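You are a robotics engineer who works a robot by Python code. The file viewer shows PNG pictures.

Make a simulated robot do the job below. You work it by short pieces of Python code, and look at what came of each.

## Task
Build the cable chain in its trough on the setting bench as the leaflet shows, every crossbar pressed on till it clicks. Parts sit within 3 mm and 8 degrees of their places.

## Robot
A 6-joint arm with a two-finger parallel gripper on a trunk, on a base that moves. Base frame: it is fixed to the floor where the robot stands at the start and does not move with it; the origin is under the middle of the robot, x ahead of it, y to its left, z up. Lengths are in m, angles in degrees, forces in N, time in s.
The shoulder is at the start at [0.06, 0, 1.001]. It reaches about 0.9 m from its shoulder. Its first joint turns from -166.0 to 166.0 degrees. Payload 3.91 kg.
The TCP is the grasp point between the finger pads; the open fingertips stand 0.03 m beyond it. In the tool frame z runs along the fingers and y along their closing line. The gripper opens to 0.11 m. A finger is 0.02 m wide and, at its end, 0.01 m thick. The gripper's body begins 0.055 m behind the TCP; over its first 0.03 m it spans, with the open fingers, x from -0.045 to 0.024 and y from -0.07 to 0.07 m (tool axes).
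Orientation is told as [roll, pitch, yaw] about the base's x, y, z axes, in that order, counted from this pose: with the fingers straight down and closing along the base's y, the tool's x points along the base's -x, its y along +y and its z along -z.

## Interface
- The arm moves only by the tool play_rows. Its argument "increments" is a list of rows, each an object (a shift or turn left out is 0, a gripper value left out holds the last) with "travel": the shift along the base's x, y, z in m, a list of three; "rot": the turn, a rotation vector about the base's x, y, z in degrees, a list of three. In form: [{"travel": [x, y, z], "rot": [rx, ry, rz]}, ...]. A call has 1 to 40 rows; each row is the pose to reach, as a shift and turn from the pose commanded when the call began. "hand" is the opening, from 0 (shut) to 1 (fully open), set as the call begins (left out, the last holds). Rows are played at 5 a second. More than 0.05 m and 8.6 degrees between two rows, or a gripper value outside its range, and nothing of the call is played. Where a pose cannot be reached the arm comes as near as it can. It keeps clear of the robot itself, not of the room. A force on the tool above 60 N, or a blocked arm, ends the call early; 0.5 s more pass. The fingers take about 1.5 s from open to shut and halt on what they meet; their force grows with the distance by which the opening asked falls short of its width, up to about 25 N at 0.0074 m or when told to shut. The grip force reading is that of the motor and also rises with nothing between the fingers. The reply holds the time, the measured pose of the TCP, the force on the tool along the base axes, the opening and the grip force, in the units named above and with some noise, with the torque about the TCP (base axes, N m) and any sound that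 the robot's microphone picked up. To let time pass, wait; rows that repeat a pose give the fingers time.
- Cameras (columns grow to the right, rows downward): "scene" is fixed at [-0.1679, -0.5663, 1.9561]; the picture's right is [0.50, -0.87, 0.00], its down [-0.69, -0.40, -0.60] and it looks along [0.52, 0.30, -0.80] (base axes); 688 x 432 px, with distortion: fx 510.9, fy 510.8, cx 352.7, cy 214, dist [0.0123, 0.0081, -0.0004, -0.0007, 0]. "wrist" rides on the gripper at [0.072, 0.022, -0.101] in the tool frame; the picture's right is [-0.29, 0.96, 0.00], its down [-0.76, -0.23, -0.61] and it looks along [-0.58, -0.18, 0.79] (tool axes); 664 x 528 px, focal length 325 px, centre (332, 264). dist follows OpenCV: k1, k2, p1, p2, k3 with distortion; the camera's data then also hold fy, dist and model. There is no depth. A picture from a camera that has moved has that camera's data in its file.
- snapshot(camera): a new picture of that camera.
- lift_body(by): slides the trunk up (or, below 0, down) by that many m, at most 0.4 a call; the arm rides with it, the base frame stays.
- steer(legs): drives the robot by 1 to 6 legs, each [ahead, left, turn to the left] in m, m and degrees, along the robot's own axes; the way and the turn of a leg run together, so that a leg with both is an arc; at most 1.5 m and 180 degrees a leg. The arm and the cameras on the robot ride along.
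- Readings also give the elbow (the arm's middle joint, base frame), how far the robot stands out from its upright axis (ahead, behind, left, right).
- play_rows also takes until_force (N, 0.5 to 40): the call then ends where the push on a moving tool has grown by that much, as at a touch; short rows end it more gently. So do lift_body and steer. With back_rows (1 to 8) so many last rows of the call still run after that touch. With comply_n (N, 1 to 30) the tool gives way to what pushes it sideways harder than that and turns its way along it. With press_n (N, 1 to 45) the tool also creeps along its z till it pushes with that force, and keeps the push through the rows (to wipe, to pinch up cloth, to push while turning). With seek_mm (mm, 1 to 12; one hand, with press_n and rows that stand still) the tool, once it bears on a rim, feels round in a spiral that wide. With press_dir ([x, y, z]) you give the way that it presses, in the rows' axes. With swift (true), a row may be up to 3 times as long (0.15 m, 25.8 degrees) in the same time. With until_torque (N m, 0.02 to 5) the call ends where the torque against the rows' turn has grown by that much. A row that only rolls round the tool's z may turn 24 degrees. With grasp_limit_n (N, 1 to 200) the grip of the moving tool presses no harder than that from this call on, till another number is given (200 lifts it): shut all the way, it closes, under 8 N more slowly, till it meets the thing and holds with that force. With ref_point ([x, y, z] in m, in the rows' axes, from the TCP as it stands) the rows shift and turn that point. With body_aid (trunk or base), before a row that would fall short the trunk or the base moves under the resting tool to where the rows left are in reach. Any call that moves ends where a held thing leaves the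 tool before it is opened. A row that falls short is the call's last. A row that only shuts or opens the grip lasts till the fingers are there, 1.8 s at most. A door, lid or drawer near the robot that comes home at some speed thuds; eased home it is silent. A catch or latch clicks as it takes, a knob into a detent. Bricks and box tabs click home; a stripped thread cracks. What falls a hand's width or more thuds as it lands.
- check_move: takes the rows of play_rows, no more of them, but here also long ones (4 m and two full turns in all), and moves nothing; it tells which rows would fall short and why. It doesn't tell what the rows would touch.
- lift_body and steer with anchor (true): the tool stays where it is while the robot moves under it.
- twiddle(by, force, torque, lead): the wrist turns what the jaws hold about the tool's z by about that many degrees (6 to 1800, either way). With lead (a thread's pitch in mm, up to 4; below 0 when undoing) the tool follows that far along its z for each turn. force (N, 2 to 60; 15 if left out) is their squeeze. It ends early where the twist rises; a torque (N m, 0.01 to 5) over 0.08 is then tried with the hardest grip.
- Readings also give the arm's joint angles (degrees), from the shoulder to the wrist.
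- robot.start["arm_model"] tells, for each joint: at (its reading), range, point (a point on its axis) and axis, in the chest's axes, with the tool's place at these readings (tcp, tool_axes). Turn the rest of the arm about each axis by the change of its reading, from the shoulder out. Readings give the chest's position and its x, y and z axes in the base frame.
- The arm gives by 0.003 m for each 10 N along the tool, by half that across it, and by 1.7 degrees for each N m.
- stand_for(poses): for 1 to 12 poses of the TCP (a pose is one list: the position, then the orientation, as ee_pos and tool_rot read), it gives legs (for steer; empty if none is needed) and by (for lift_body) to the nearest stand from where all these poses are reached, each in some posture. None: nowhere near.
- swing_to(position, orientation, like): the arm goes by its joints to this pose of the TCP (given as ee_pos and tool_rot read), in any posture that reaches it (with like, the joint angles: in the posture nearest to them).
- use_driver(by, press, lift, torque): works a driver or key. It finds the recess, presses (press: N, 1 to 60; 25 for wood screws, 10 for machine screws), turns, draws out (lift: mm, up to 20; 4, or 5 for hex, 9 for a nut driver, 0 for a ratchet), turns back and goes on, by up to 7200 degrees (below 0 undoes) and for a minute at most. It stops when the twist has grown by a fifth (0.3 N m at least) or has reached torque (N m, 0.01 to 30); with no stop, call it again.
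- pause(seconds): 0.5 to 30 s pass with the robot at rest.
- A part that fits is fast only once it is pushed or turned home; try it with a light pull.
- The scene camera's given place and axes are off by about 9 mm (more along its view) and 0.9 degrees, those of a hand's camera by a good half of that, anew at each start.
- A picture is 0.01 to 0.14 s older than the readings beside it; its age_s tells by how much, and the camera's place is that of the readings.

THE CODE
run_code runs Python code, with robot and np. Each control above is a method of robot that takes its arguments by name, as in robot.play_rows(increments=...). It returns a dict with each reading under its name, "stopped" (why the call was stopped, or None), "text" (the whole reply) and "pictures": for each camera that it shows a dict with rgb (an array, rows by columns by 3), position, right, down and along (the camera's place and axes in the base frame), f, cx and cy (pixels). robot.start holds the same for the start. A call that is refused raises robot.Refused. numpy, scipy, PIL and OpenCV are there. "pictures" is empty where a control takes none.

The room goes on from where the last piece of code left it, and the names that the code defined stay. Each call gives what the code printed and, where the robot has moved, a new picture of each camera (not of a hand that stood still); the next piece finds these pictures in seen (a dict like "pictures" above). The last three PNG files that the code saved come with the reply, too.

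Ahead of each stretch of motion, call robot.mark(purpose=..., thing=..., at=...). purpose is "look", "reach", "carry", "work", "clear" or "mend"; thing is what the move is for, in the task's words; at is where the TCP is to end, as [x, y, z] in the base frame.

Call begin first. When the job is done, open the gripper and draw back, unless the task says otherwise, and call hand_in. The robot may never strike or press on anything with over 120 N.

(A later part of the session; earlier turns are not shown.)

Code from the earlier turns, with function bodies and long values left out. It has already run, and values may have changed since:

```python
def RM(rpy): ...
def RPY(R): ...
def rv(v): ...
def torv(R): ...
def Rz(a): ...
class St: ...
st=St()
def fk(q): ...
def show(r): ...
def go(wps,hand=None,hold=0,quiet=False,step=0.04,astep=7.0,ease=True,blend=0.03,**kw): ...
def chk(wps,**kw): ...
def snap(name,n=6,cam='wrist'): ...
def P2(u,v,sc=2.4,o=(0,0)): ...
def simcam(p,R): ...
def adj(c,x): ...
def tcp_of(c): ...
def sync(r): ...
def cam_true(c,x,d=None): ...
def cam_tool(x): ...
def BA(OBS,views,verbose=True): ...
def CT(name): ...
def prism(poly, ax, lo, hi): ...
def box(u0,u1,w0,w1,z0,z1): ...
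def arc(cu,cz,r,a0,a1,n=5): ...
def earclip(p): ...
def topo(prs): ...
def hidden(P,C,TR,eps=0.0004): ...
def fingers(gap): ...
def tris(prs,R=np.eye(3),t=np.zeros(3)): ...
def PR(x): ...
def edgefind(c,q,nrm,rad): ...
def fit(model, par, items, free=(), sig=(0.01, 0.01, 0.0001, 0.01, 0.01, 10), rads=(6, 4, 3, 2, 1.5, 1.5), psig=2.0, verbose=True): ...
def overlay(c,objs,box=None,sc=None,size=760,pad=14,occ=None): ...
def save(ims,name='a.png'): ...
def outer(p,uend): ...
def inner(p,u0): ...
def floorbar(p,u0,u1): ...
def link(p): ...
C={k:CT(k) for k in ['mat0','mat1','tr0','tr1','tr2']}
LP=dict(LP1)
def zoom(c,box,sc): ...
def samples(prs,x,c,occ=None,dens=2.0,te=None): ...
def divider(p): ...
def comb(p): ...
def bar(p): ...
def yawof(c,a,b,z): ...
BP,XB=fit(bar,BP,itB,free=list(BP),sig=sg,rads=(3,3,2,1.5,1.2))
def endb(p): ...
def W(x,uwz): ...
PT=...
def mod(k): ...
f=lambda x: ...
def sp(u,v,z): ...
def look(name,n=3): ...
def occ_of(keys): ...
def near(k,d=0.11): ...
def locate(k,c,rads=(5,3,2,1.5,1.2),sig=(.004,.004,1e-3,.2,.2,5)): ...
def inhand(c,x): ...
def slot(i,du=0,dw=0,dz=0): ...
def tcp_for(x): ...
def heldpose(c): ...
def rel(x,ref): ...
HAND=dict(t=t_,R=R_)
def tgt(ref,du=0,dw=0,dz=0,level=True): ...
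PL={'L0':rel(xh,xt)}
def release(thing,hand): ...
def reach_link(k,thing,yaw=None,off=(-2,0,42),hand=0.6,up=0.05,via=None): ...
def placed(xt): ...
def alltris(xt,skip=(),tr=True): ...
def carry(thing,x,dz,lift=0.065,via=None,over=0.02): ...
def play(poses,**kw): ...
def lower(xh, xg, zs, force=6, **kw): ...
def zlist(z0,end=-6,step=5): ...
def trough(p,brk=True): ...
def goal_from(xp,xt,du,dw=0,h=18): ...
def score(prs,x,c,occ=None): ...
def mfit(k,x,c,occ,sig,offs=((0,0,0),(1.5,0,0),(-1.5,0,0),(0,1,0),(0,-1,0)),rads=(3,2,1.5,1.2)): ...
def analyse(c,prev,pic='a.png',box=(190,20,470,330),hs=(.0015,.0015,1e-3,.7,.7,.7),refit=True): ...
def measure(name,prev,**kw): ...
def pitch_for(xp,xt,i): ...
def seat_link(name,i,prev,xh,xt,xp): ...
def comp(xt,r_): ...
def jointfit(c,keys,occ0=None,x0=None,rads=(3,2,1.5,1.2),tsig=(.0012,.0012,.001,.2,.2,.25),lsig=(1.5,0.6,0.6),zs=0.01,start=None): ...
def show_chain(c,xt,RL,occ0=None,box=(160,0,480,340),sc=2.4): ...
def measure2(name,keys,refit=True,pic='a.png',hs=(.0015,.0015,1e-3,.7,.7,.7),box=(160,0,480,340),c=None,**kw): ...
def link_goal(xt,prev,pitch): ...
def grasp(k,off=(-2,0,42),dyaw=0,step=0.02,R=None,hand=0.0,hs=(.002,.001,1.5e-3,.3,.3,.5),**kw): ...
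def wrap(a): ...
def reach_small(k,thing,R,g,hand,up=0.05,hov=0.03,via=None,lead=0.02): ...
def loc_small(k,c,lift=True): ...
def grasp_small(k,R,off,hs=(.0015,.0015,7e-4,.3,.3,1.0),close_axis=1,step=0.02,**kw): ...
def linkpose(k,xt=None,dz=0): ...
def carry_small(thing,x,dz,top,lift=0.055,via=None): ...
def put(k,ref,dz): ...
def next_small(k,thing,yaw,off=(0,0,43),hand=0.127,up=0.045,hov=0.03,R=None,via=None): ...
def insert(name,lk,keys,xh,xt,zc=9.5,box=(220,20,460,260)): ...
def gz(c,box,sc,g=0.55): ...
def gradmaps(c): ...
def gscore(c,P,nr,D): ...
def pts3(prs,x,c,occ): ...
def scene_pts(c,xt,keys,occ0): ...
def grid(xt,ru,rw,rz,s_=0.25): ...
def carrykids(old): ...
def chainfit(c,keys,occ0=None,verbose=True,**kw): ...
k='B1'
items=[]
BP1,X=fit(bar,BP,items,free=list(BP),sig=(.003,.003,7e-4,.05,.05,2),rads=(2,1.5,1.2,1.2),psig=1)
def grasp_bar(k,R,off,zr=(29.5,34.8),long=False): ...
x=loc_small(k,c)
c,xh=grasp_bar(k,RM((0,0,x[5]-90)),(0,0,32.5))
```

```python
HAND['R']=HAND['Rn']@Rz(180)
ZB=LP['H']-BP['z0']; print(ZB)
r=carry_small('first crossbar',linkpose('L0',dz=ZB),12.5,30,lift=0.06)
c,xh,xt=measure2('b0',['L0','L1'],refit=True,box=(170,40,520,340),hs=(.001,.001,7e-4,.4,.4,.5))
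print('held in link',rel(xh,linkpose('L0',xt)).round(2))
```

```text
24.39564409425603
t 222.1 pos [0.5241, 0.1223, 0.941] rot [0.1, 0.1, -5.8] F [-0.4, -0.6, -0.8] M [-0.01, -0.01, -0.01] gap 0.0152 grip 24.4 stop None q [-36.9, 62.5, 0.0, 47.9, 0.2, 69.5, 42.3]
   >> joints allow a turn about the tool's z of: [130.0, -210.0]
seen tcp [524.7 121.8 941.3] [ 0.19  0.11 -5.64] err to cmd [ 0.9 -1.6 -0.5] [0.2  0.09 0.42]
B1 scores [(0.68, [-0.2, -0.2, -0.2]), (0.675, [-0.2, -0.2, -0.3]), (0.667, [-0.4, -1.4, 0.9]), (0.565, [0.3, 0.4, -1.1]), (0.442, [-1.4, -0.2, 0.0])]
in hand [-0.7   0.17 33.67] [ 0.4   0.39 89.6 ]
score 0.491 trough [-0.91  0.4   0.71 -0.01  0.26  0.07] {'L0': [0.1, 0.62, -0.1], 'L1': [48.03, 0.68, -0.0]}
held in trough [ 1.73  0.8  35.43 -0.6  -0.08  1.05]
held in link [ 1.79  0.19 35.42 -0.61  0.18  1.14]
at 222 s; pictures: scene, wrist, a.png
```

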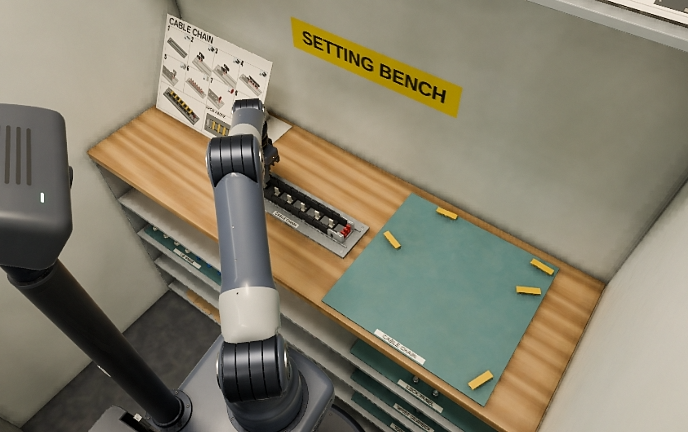

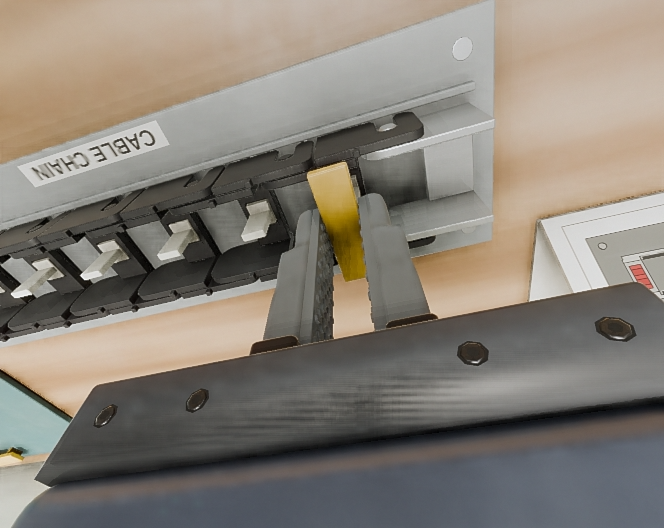

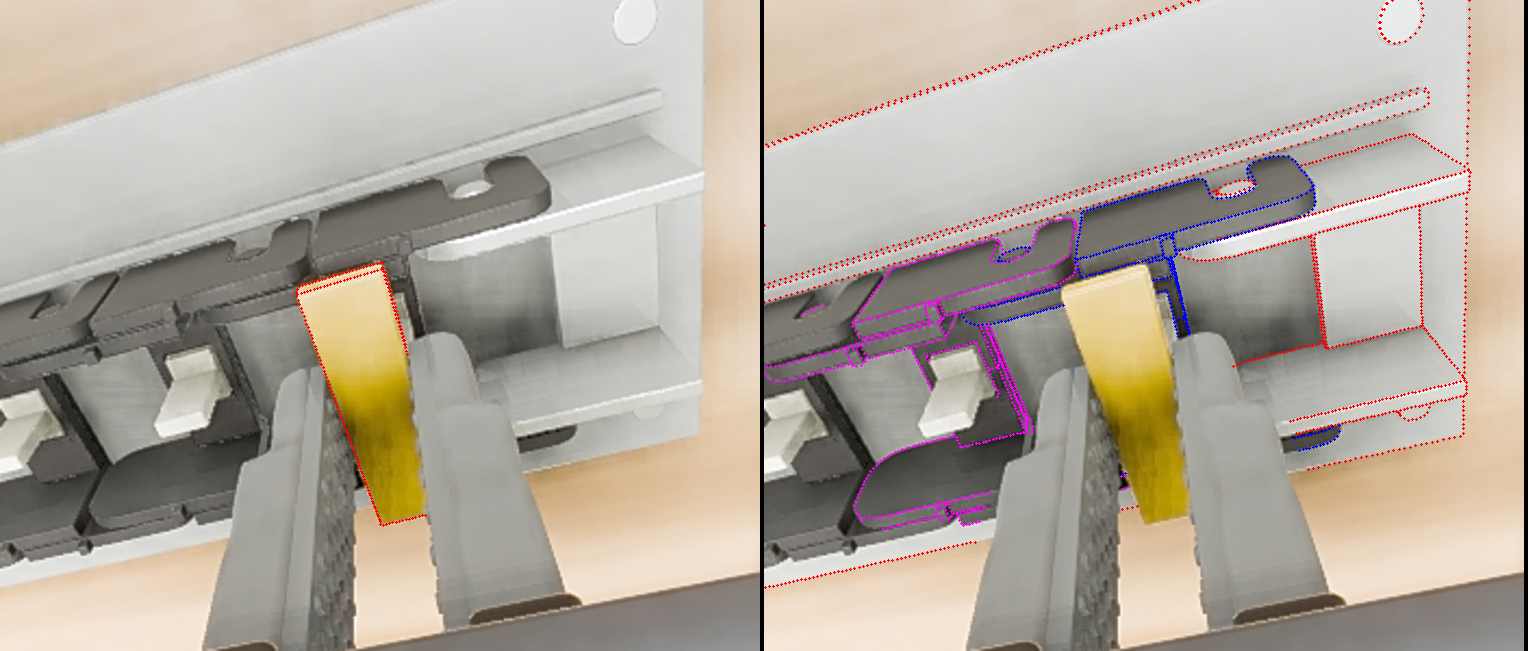

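```python
HAND['R']=HAND['Rn']@Rz(180); HAND['t'][1]=0.0; xh=heldpose(c)
def set_bar(name,lk,keys,xh,xt,box=(220,90,470,310),tol=(0.6,0.45),force=6):
    xg=linkpose(lk,xt); e=rel(xh,xg); print('e',e.round(2))
    for it in range(3):
        f_=1 if it==0 else 1.6
        if abs(e[0])<tol[0]*f_ and abs(e[1])<tol[1]*f_: break
        z=33.3
        r=play([tcp_for(tgt(xg,dz=(e[2]+z)/2)),tcp_for(tgt(xg,dz=z))])
        c,xh,xt=measure2(name+'a%d'%it,keys,refit=False,pic=None)
        xg=linkpose(lk,xt); e=rel(xh,xg); print('e',e.round(2))
    r=lower(xh,xg,[e[2]-0.5,e[2]-2]+list(np.linspace(e[2]-2,ZB-6,5)[1:]),force=force)
    c,xh,xt=measure2(name+'b',keys,refit=False,box=box)
    print('held in link',rel(xh,linkpose(lk,xt)).round(2)); return c,xh,xt
c,xh,xt=set_bar('b0','L0',['L0','L1'],xh,xt)
```

```text
e [ 1.96  0.19 35.43 -0.11  0.19  0.74]
t 222.8 pos [0.5248, 0.1246, 0.9385] rot [-0.4, -0.1, -6.7] F [-0.3, -0.4, -0.4] M [0.03, -0.03, 0.02] gap 0.0152 grip 24.8 stop None q [-37.2, 63.0, 0.0, 47.3, -0.3, 69.7, 43.8]
   >> joints allow a turn about the tool's z of: [120.0, -210.0]
seen tcp [524.7 124.1 938.7] [-0.23 -0.15 -6.7 ] err to cmd [-0.1  0.2 -0.5] [-0.25 -0.13 -0.32]
score 0.47 trough [-0.92 -0.12  0.46 -0.02  0.25  0.04] {'L0': [0.21, 0.62, -0.11], 'L1': [48.03, 0.65, 0.01]}
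held in trough [-0.11  1.15 33.07  0.17 -0.49 -0.38]
e [-0.18  0.53 33.07  0.15 -0.23 -0.28]
t 224.6 pos [0.5246, 0.1251, 0.9309] rot [0.0, 0.2, -6.1] F [-1.3, 1.9, 1.5] M [-0.04, -0.02, -0.02] gap 0.0152 grip 24.9 stop stopped in row 6: the force on the tool changed by as much as was asked; the commanded pose now lies on the row's line, as far along as the tool got q [-37.0, 63.6, 0.0, 47.7, 0.2, 68.8, 42.9]
   >> joints allow a turn about the tool's z of: [130.0, -210.0]
   >> heard: snap
   >> stopped in row 6: the force on the tool changed by as much as was asked; the commanded pose now lies on the row's line, as far along as the tool got
seen tcp [524.7 122.6 930.2] [ 0.04  0.27 -6.29] err to cmd [ 0.1 -2.5 -0.7] [ 0.04  0.07 -0.19]
score 0.464 trough [ 0.29  0.33  0.01 -0.22  0.16 -0.08] {'L0': [0.21, 0.67, -0.14], 'L1': [48.04, 0.6, 0.03]}
held in trough [ 0.12  0.54 24.97 -0.05 -0.12  0.14]
held in link [-0.02 -0.03 24.97 -0.27  0.03  0.29]
at 225 s; pictures: scene, wrist, a.png
```

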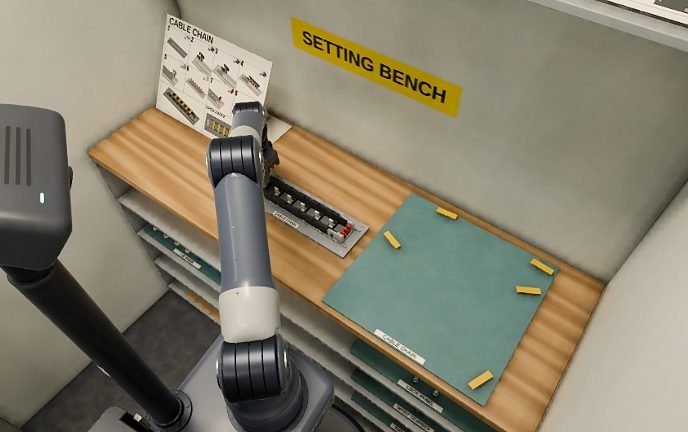

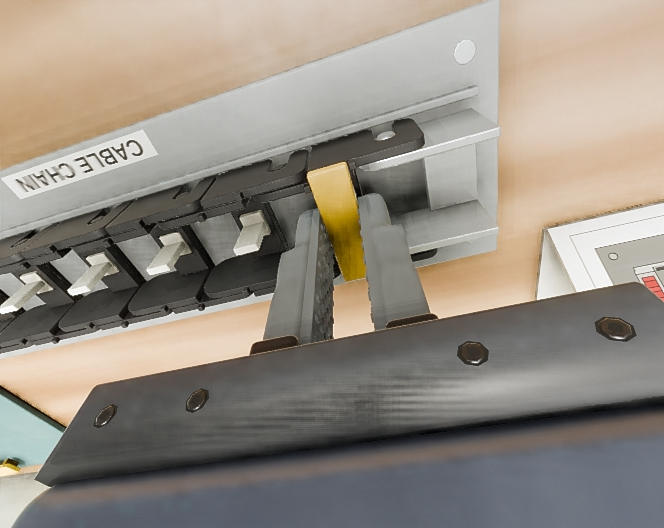

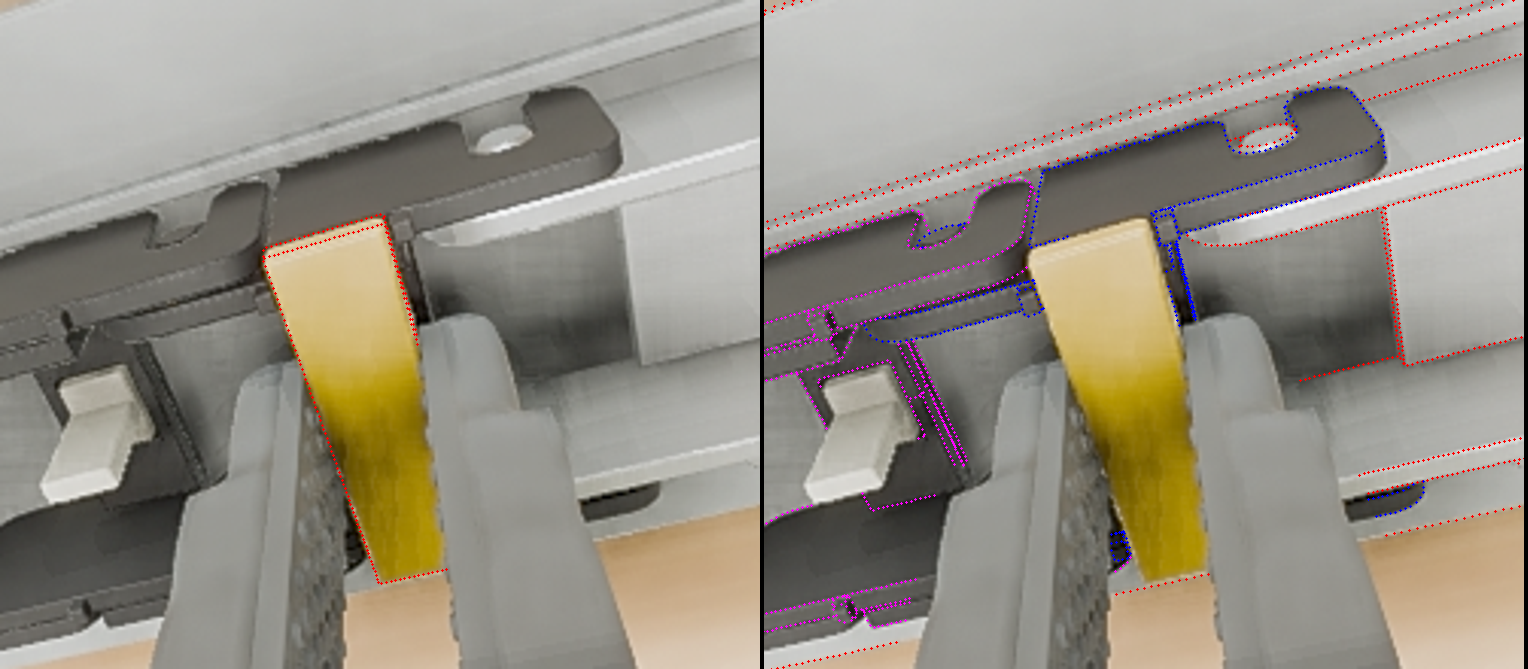

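```python
robot.mark(purpose='work',thing='first crossbar',at=st.p.round(3).tolist())
p0=st.p.copy()
r=play([(p0-[0,0,z/1000],st.R) for z in (2,4,6,8)],until_force=11)
r=play([(st.p+[0,0,z/1000],st.R) for z in (1.5,3)],until_force=4)
c=look('b0p'); xh=heldpose(c)
oc=tris(mod('B'),PR(xh),xh[:3]); keep={k_:v.copy() for k_,v in PL.items()}
xt,RL=chainfit(c,['L0','L1'],oc,zs=2.0); print(RL, rel(xh,xt).round(2)); PL.update(keep)
save([gz(C['b0b'],(250,100,450,240),4,0.7),gz(c,(250,100,450,240),4,0.7)])
```

```text
t 226.0 pos [0.5244, 0.1256, 0.9306] rot [0.0, -0.1, -6.3] F [-0.3, 0.9, 0.2] M [0.03, 0.04, -0.04] gap 0.0152 grip 25.0 stop stopped in row 4: the force on the tool changed by as much as was asked; the commanded pose now lies on the row's line, as far along as the tool got q [-37.2, 63.5, 0.0, 47.8, -0.1, 68.5, 43.2]
   >> joints allow a turn about the tool's z of: [130.0, -210.0]
   >> stopped in row 4: the force on the tool changed by as much as was asked; the commanded pose now lies on the row's line, as far along as the tool got
t 226.7 pos [0.5244, 0.1246, 0.9332] rot [0.0, -0.1, -6.3] F [0.7, -0.6, -0.6] M [0.03, 0.0, 0.01] gap 0.0152 grip 25.1 stop None q [-37.2, 63.2, 0.0, 48.0, -0.1, 68.7, 43.2]
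   >> joints allow a turn about the tool's z of: [130.0, -210.0]
seen tcp [523.4 123.7 932.7] [ 0.05  0.02 -6.27] err to cmd [-1.  -1.9 -0.9] [0.06 0.11 0.03]
score 0.437 trough [-0.15 -0.08 -0.09 -0.27  0.2  -0.03] {'L0': [-0.28, -0.44, -0.05], 'L1': [47.34, -0.16, -0.44]}
{'L0': array([-0.2789287 , -0.44184105,  3.17295079,  0.        ,  0.        , -0.05155344]), 'L1': array([47.33770685, -0.15937451,  1.5274531 ,  0.        ,  0.        , -0.44148182])} [-0.43 -0.29 27.58  0.25 -0.16  0.12]
at 227 s; pictures: scene, wrist, a.png
```

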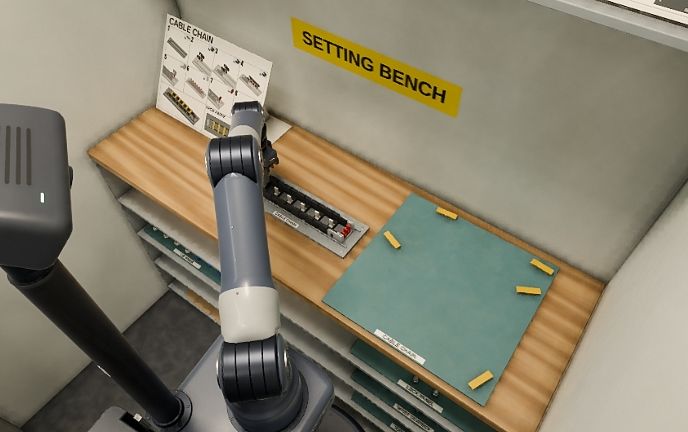

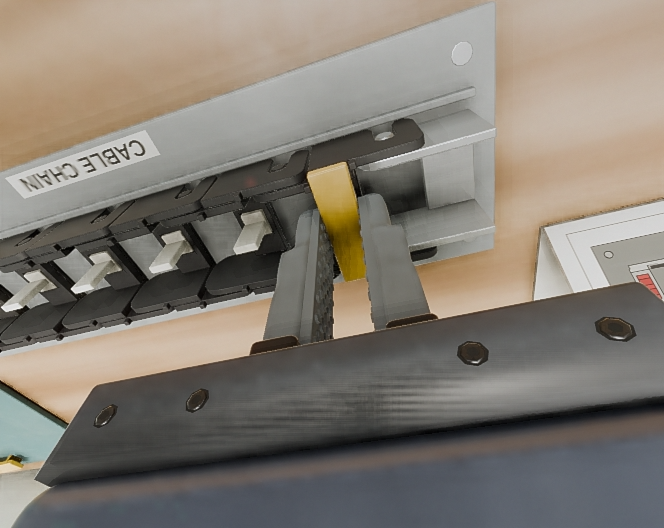

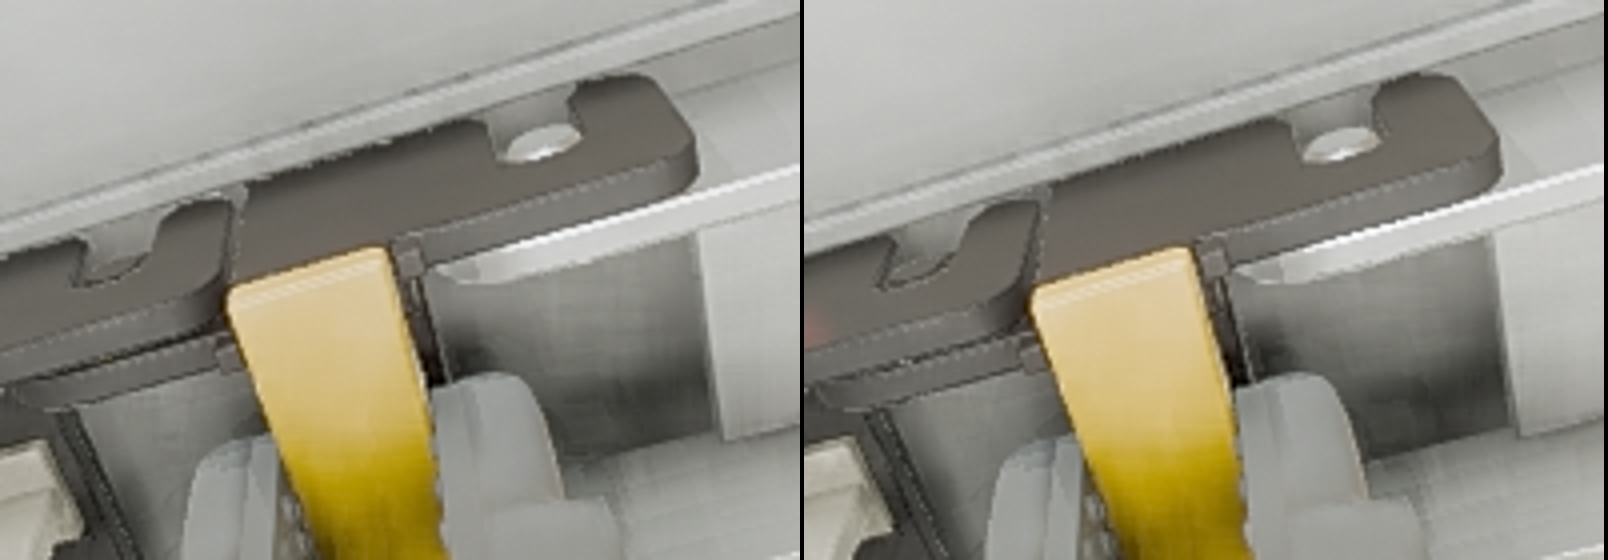

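```python
r=play([(st.p+[0.0003,0,-z/1000],st.R) for z in (2,4,6,8)],until_force=4)
PL['Ba']=PL['L0']+np.array([0,0,ZB,0,0,0])
r=release('first crossbar',0.24)
k='B2'; c,x=next_small(k,'second crossbar',PT[k][5]-90,off=(0,0,32.5),hand=0.24,up=0.03,hov=0.025)
```

```text
t 228.0 pos [0.5227, 0.125, 0.9317] rot [0.0, -0.1, -6.3] F [-0.2, 1.4, 0.3] M [0.0, -0.02, 0.0] gap 0.0152 grip 25.7 stop stopped in row 4: the force on the tool changed by as much as was asked; the commanded pose now lies on the row's line, as far along as the tool got q [-37.2, 63.5, 0.0, 47.9, -0.1, 68.4, 43.2]
   >> joints allow a turn about the tool's z of: [130.0, -210.0]
   >> stopped in row 4: the force on the tool changed by as much as was asked; the commanded pose now lies on the row's line, as far along as the tool got
t 231.7 pos [0.5386, -0.2777, 0.9214] rot [0.2, 0.0, 61.7] F [0.6, 0.3, -0.7] M [-0.02, -0.02, -0.02] gap 0.0256 grip 0.1 stop None q [3.4, 49.9, 0.0, 77.5, 0.2, 52.7, -65.3]
   >> joints allow a turn about the tool's z of: [230.0, -100.0]
seen tcp [ 539.5 -277.7  921.1] [ 0.21  0.07 61.63] err to cmd [ 2.7 -1.1 -4.4] [0.03 0.22 0.03]
B2 scores [(0.804, [0.7, -0.9, 1.1]), (0.804, [0.7, -0.9, 1.1]), (0.804, [0.7, -0.9, 1.1]), (0.804, [0.7, -0.9, 1.1]), (0.642, [0.8, 1.8, 2.0])]
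B2 [ 536.6 -275.5  868.4] [  0.1   0.  151.9]
at 232 s; pictures: scene, wrist, c.png
```

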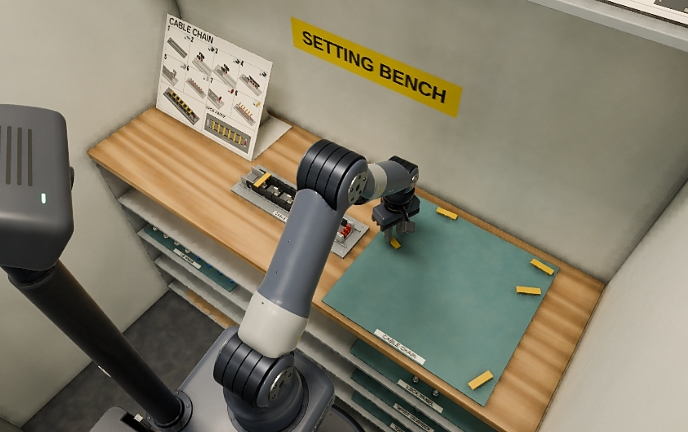

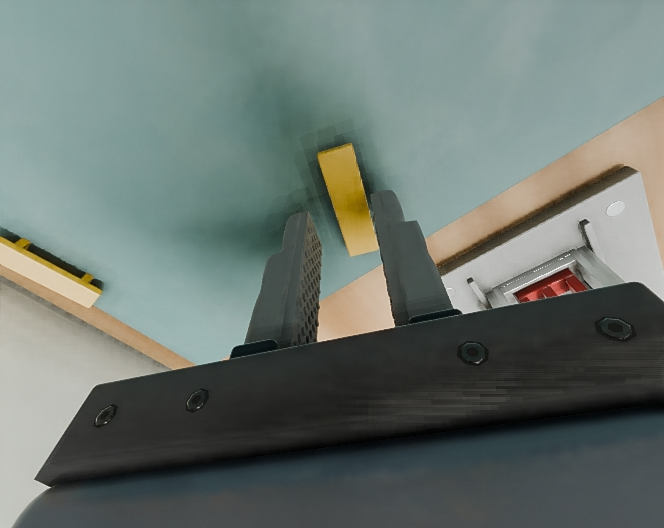

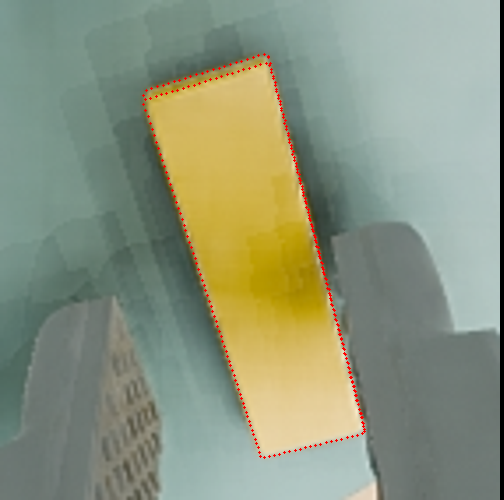

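```python
def bar_to(thing,name,lk,keys,box=(170,40,520,340)):
    HAND['R']=HAND['Rn']@Rz(180); HAND['t'][1]=0
    r=carry_small(thing,linkpose(lk,dz=ZB),11.5,30,lift=0.06)
    c=look(name); xh=mfit('B',heldpose(c),c,None,(.001,.001,7e-4,.15,.15,.2),offs=((0,0,0),(0,1,0),(0,-1,0),(0,0,1),(0,0,-1)))
    t1,R1=inhand(c,xh); print('in hand',(t1*1000).round(2),torv(R1@HAND['R'].T).round(2)); HAND['t']=t1*[1,0,1]
    c,xh,xt=measure2(name,keys,refit=False,box=box,c=c)
    print('held in link',rel(xh,linkpose(lk,xt)).round(2)); return c,xh,xt
c,xh=grasp_bar(k,RM((0,0,x[5]-90)),(0,0,32.3))
c,xh,xt=bar_to('second crossbar','b1','L1',['L0','L1','L2'])
```

```text
seen tcp [ 535.9 -273.7  903.4] [ 0.24 -0.04 61.62] err to cmd [-0.7  1.8  2.7] [ 0.15  0.19 -0.3 ]
B2 scores [(0.805, [-0.1, -0.5, 0.9]), (0.803, [-0.1, -0.6, 0.8]), (0.722, [0.1, 0.9, 2.2]), (0.722, [0.1, 0.9, 2.2]), (0.722, [0.1, 0.9, 2.2]), (0.722, [0.1, 0.9, 2.1]), (0.621, [-0.0, 2.1, 1.5])]
grasp error [ 1.52 -0.59  1.77] force [0.5, -0.4, -0.1]
t 233.2 pos [0.5356, -0.2743, 0.9034] rot [0.2, 0.0, 61.6] F [-0.2, 0.5, -0.1] M [0.01, 0.0, 0.03] gap 0.0148 grip 24.9 stop None q [3.0, 51.6, 0.0, 78.7, 0.1, 49.9, -64.9]
   >> mean force: [0.02, 0.17, -0.14]
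   >> joints allow a turn about the tool's z of: [230.0, -100.0]
seen tcp [ 534.8 -273.3  902.2] [ 0.18  0.1  61.61] err to cmd [-1.   0.3 -1.2] [-0.15  0.01 -0.01]
B2 scores [(0.809, [0.0, -0.2, 0.4]), (0.809, [0.0, -0.2, 0.4]), (0.809, [0.0, -0.2, 0.4]), (0.809, [0.0, -0.2, 0.4]), (0.676, [0.2, 1.0, 1.5])]
in hand [ 0.49  0.04 33.62] [0.35 0.18 0.07]
t 236.6 pos [0.5217, 0.0736, 0.9433] rot [-0.2, -0.1, -6.0] F [-0.2, 0.3, -0.2] M [0.01, 0.02, -0.05] gap 0.0148 grip 25.1 stop None q [-33.4, 57.5, 0.0, 57.6, -0.1, 64.8, 39.2]
   >> joints allow a turn about the tool's z of: [130.0, -210.0]
seen tcp [520.4  72.5 943.8] [-0.01  0.02 -6.05] err to cmd [ 0.4 -2.7  2.8] [-0.01  0.02  0.28]
B scores [(0.642, [-0.1, 0.4, -1.1]), (0.636, [-0.1, 0.4, -1.1]), (0.635, [-0.1, 0.4, -1.0]), (0.632, [-0.1, 0.3, -0.9]), (0.617, [-0.4, -1.3, 0.7])]
in hand [ 0.05  0.06 34.76] [ 0.    0.09 -0.32]
score 0.472 trough [ 0.09 -0.44  1.45 -0.11  0.24 -0.01] {'L0': [-0.34, 0.33, -0.04], 'L1': [47.37, 0.18, -0.05], 'L2': [95.44, 0.22, 0.12]}
held in trough [50.46  2.09 36.31  0.1  -0.25  0.32]
held in link [ 3.24  1.98 36.28 -0.02 -0.01  0.37]
at 237 s; pictures: scene, wrist, b.png, a.png
```

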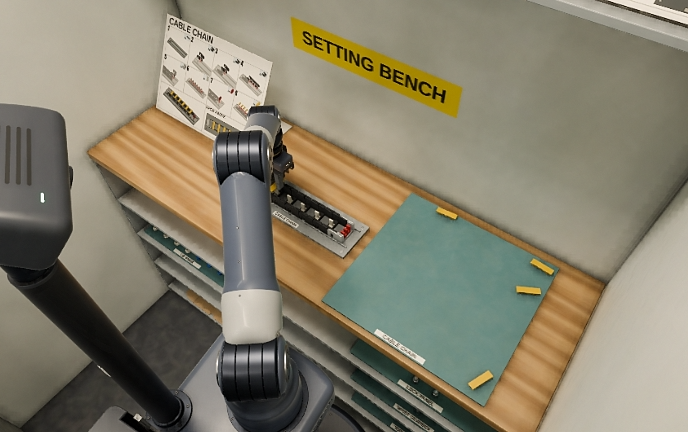

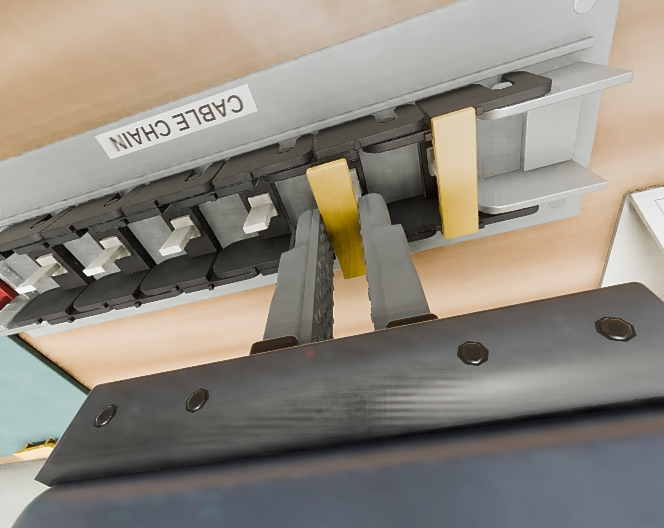

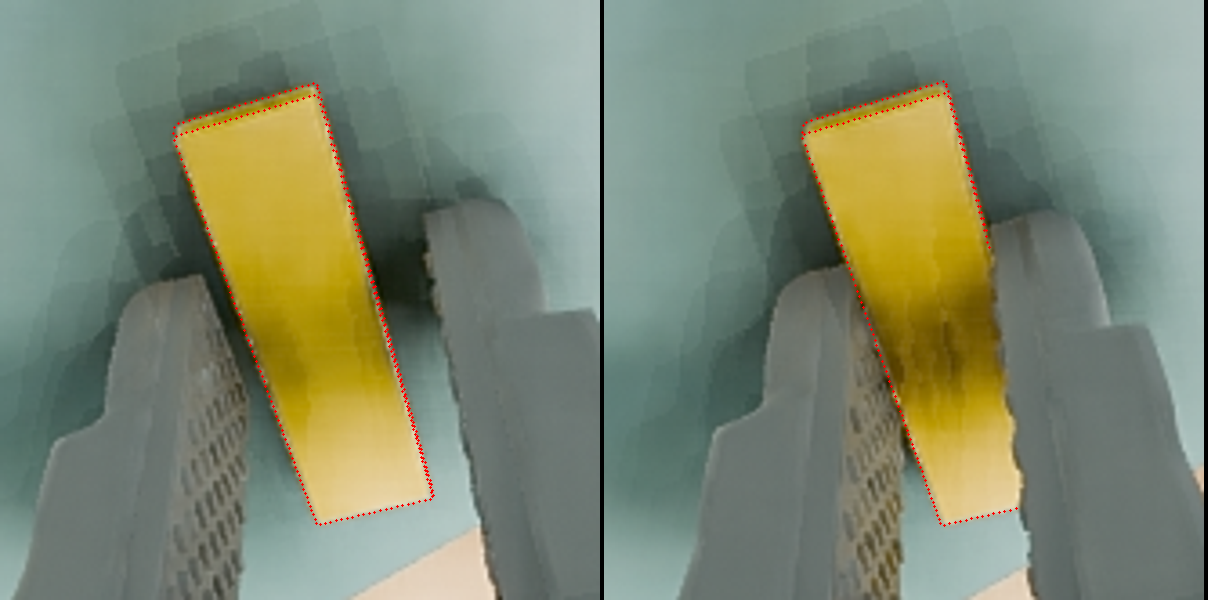

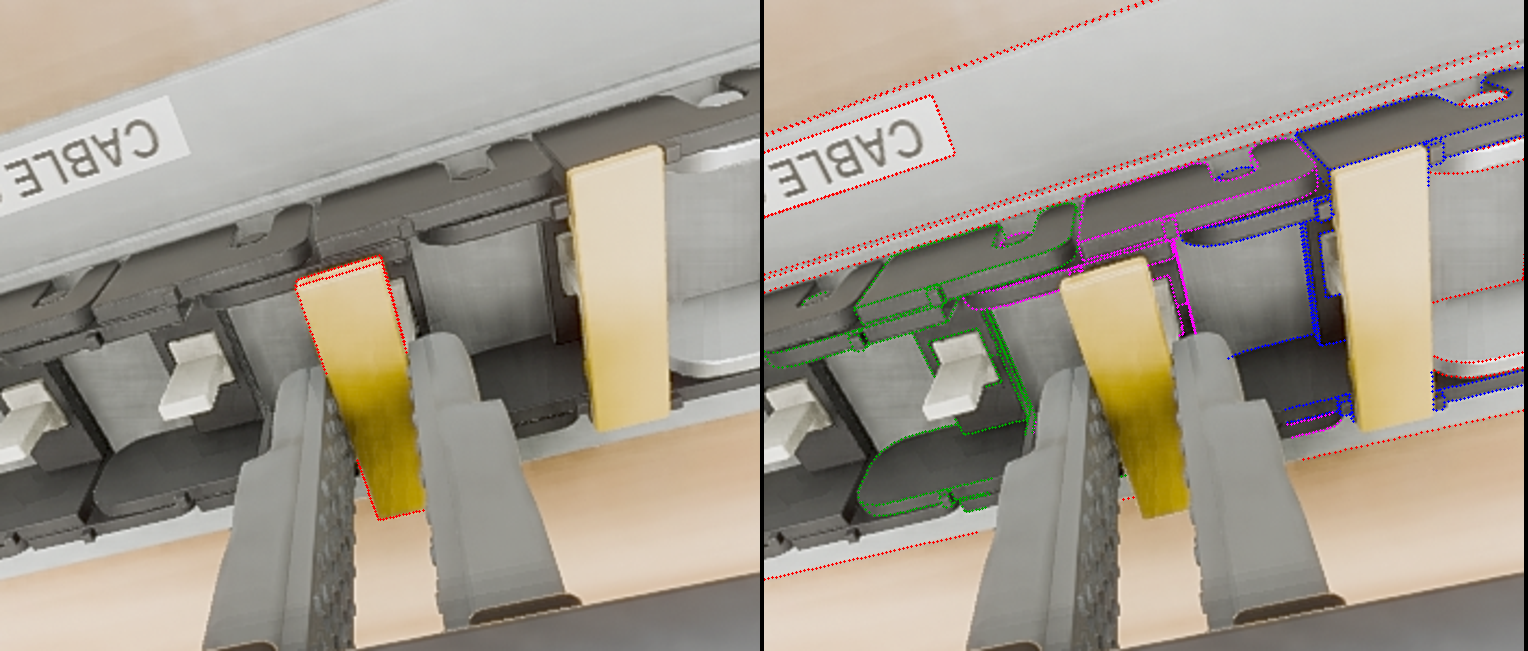

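```python
HAND['t']=np.array([0.00025,0,0.0343]); xh=heldpose(c)
c,xh,xt=set_bar('b1','L1',['L0','L1','L2'],xh,xt,force=8)
```

```text
e [ 3.24  1.78 36.74 -0.02 -0.01  0.37]
t 237.3 pos [0.5191, 0.0762, 0.9395] rot [-0.3, 0.0, -6.4] F [0.5, 0.2, -1.0] M [-0.04, 0.01, -0.01] gap 0.0148 grip 25.1 stop None q [-33.8, 58.0, 0.0, 57.4, -0.1, 64.6, 40.1]
   >> joints allow a turn about the tool's z of: [130.0, -210.0]
seen tcp [519.2  77.7 938.8] [ 0.01  0.07 -6.56] err to cmd [ 0.2  1.8 -1.5] [ 0.02  0.06 -0.14]
score 0.476 trough [-1.6  -0.22  0.17 -0.14  0.25 -0.02] {'L0': [-0.4, 0.34, -0.08], 'L1': [47.49, 0.18, -0.05], 'L2': [95.32, 0.27, 0.06]}
held in trough [47.1  -0.18 33.07  0.07 -0.24 -0.18]
e [-0.25 -0.28 33.06 -0.07  0.01 -0.13]
t 239.1 pos [0.5194, 0.0767, 0.9306] rot [-0.2, 0.0, -6.4] F [-0.5, -0.9, 0.9] M [0.0, -0.05, 0.0] gap 0.0148 grip 24.7 stop stopped in row 6: the force on the tool changed by as much as was asked; the commanded pose now lies on the row's line, as far along as the tool got q [-33.7, 58.8, 0.0, 57.3, -0.1, 63.9, 40.0]
   >> joints allow a turn about the tool's z of: [130.0, -210.0]
   >> heard: snap
   >> stopped in row 6: the force on the tool changed by as much as was asked; the commanded pose now lies on the row's line, as far along as the tool got
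seen tcp [520.3  76.3 932. ] [-0.03 -0.01 -6.58] err to cmd [ 0.9 -0.4  1.4] [ 0.17 -0.02 -0.18]
score 0.484 trough [-0.22  0.23  1.19 -0.04  0.21 -0.05] {'L0': [-0.41, 0.48, -0.01], 'L1': [47.42, 0.88, -0.12], 'L2': [95.23, 0.46, -0.01]}
held in trough [47.08  0.75 25.22  0.05 -0.24 -0.18]
held in link [-0.25 -0.11 25.21  0.01 -0.03 -0.06]
at 239 s; pictures: scene, wrist, a.png
```

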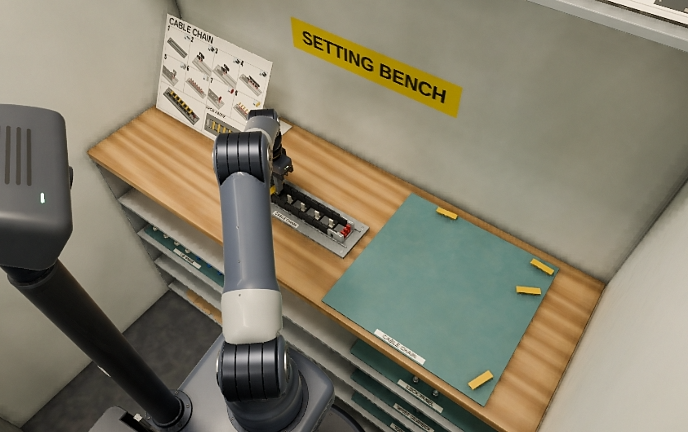

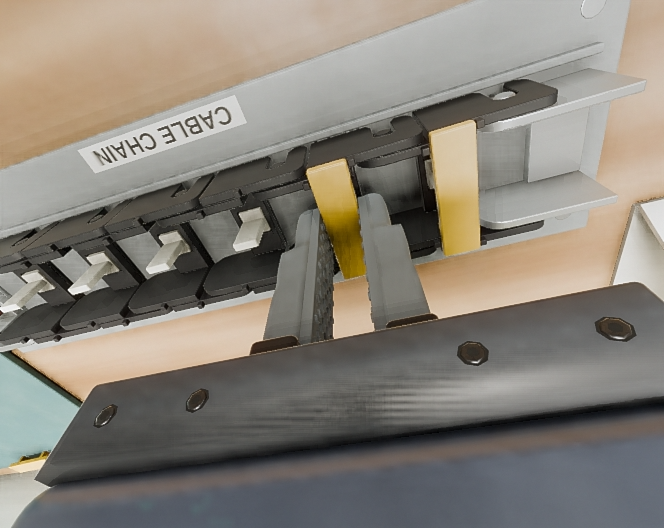

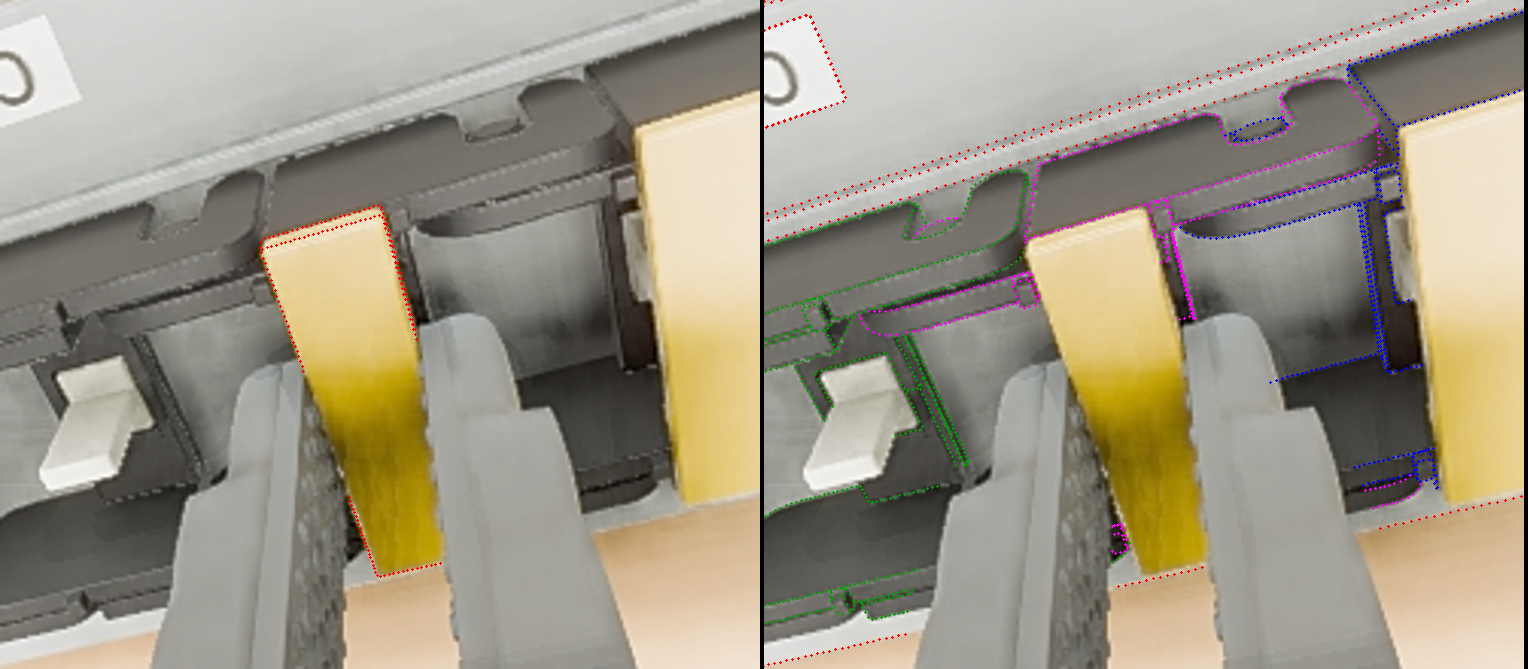

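```python
PL['Bb']=PL['L1']+np.array([0,0,ZB,0,0,0])
r=release('second crossbar',0.24)
k='B6'; c,x=next_small(k,'third crossbar',PT[k][5]-90,off=(0,0,32.5),hand=0.24,up=0.03,hov=0.027)
```

```text
t 245.4 pos [0.2987, -0.6101, 0.9295] rot [0.0, -0.2, -29.7] F [0.6, 0.4, 1.2] M [-0.01, -0.04, 0.0] gap 0.0263 grip 0.1 stop None q [53.4, 42.7, 0.0, 90.6, 0.1, 46.5, -23.9]
   >> joints allow a turn about the tool's z of: [190.0, -150.0]
seen tcp [ 298.8 -608.5  928.2] [  0.08  -0.05 -29.75] err to cmd [-1.4  1.7  0.7] [ 0.04 -0.08  0.54]
B6 scores [(0.818, [1.3, 1.7, 1.2]), (0.818, [1.3, 1.7, 1.2]), (0.818, [1.3, 1.7, 1.2]), (0.818, [1.3, 1.7, 1.2]), (0.816, [1.3, 1.7, 1.2])]
B6 [ 299.5 -608.3  868.5] [ 0.1  0.  60.1]
at 245 s; pictures: scene, wrist, c.png
```

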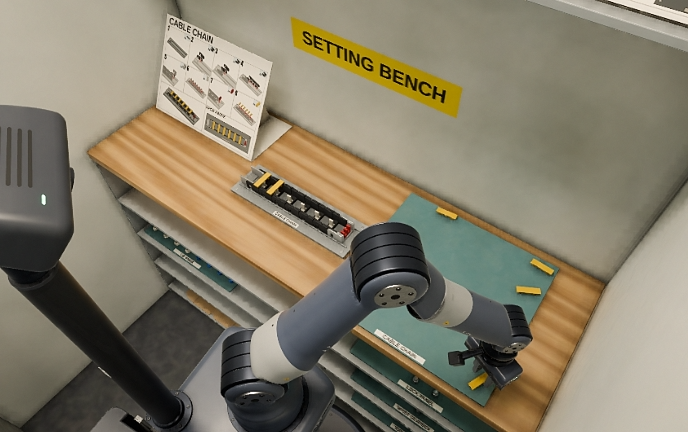

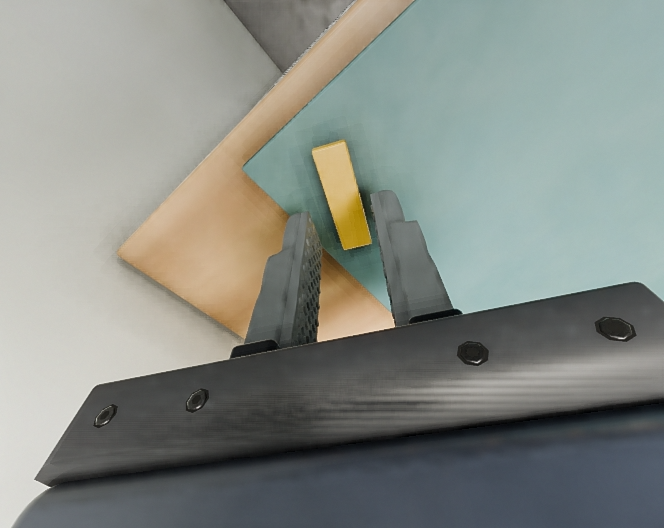

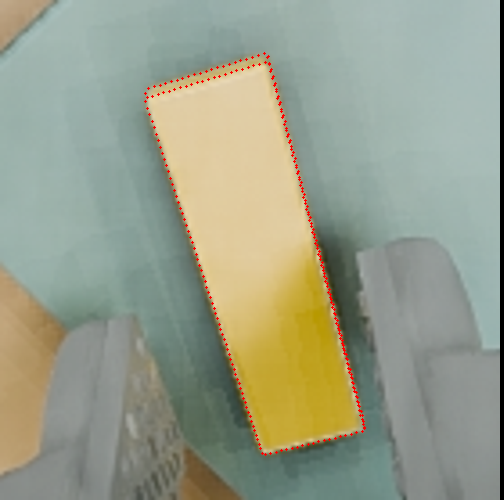

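```python
c,xh=grasp_bar(k,RM((0,0,x[5]-90)),(0,0,31.8)); tm=HAND['t'].copy()
c,xh,xt=bar_to('third crossbar','b2','L2',['L1','L2','L3'])
```

```text
seen tcp [ 300.  -610.6  899.8] [  0.07  -0.08 -30.35] err to cmd [ 0.5 -2.4 -0.5] [ 0.02 -0.11 -0.43]
B6 scores [(0.791, [-1.1, -0.4, 0.2]), (0.791, [-1.1, -0.4, 0.1]), (0.791, [-1.1, -0.4, 0.1]), (0.719, [-1.1, 0.9, 0.5]), (0.719, [-1.1, 0.8, 0.4]), (0.673, [-1.1, -1.5, 0.3]), (0.341, [2.8, -0.6, -0.1])]
grasp error [-0.71 -1.21 -0.75] force [0.7, 0.1, 0.7]
t 247.2 pos [0.3003, -0.6086, 0.9005] rot [0.1, 0.0, -30.2] F [-0.4, 0.0, 1.5] M [0.02, 0.06, -0.02] gap 0.0149 grip 25.5 stop None q [53.3, 46.3, 0.0, 90.4, 0.1, 43.2, -23.4]
   >> mean force: [-0.25, -0.15, 0.22]
   >> joints allow a turn about the tool's z of: [190.0, -150.0]
seen tcp [ 300.1 -610.6  900.2] [  0.09  -0.03 -30.35] err to cmd [0.1 0.1 0.4] [0.04 0.04 0.  ]
B6 scores [(0.845, [-0.1, -0.7, -0.9]), (0.845, [-0.1, -0.7, -0.9]), (0.845, [-0.1, -0.7, -0.9]), (0.845, [-0.1, -0.7, -0.9]), (0.672, [-0.0, 0.5, -0.6])]
in hand [ 0.59 -0.06 31.99] [ 0.39 -0.29  0.34]
t 252.6 pos [0.5158, 0.0307, 0.9424] rot [-0.8, -0.1, -6.4] F [0.1, -0.7, 0.2] M [0.01, -0.03, 0.03] gap 0.0148 grip 25.3 stop None q [-30.2, 54.2, 0.0, 64.7, -0.6, 61.4, 36.7]
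   >> joints allow a turn about the tool's z of: [130.0, -200.0]
seen tcp [515.8  30.6 939. ] [-0.59  0.02 -6.46] err to cmd [ 1.   2.3 -0.4] [-0.59  0.09 -0.1 ]
B scores [(0.732, [-0.2, 0.1, -0.6]), (0.732, [-0.2, 0.1, -0.7]), (0.731, [-0.2, 0.1, -0.7]), (0.73, [-0.2, 0.0, -0.5]), (0.71, [-0.4, -1.6, 1.1])]
in hand [ 0.52  0.19 32.61] [ 0.04  0.15 -0.28]
score 0.498 trough [ 0.19 -0.4  -0.38 -0.04  0.26  0.06] {'L1': [46.62, 0.75, 0.02], 'L2': [94.98, 0.45, -0.1], 'L3': [142.77, 0.31, 0.16]}
held in trough [92.85  1.55 35.72  0.01 -0.86 -0.16]
held in link [-1.97  1.12 35.74 -0.02 -0.59 -0.06]
at 253 s; pictures: scene, wrist, b.png, a.png
```

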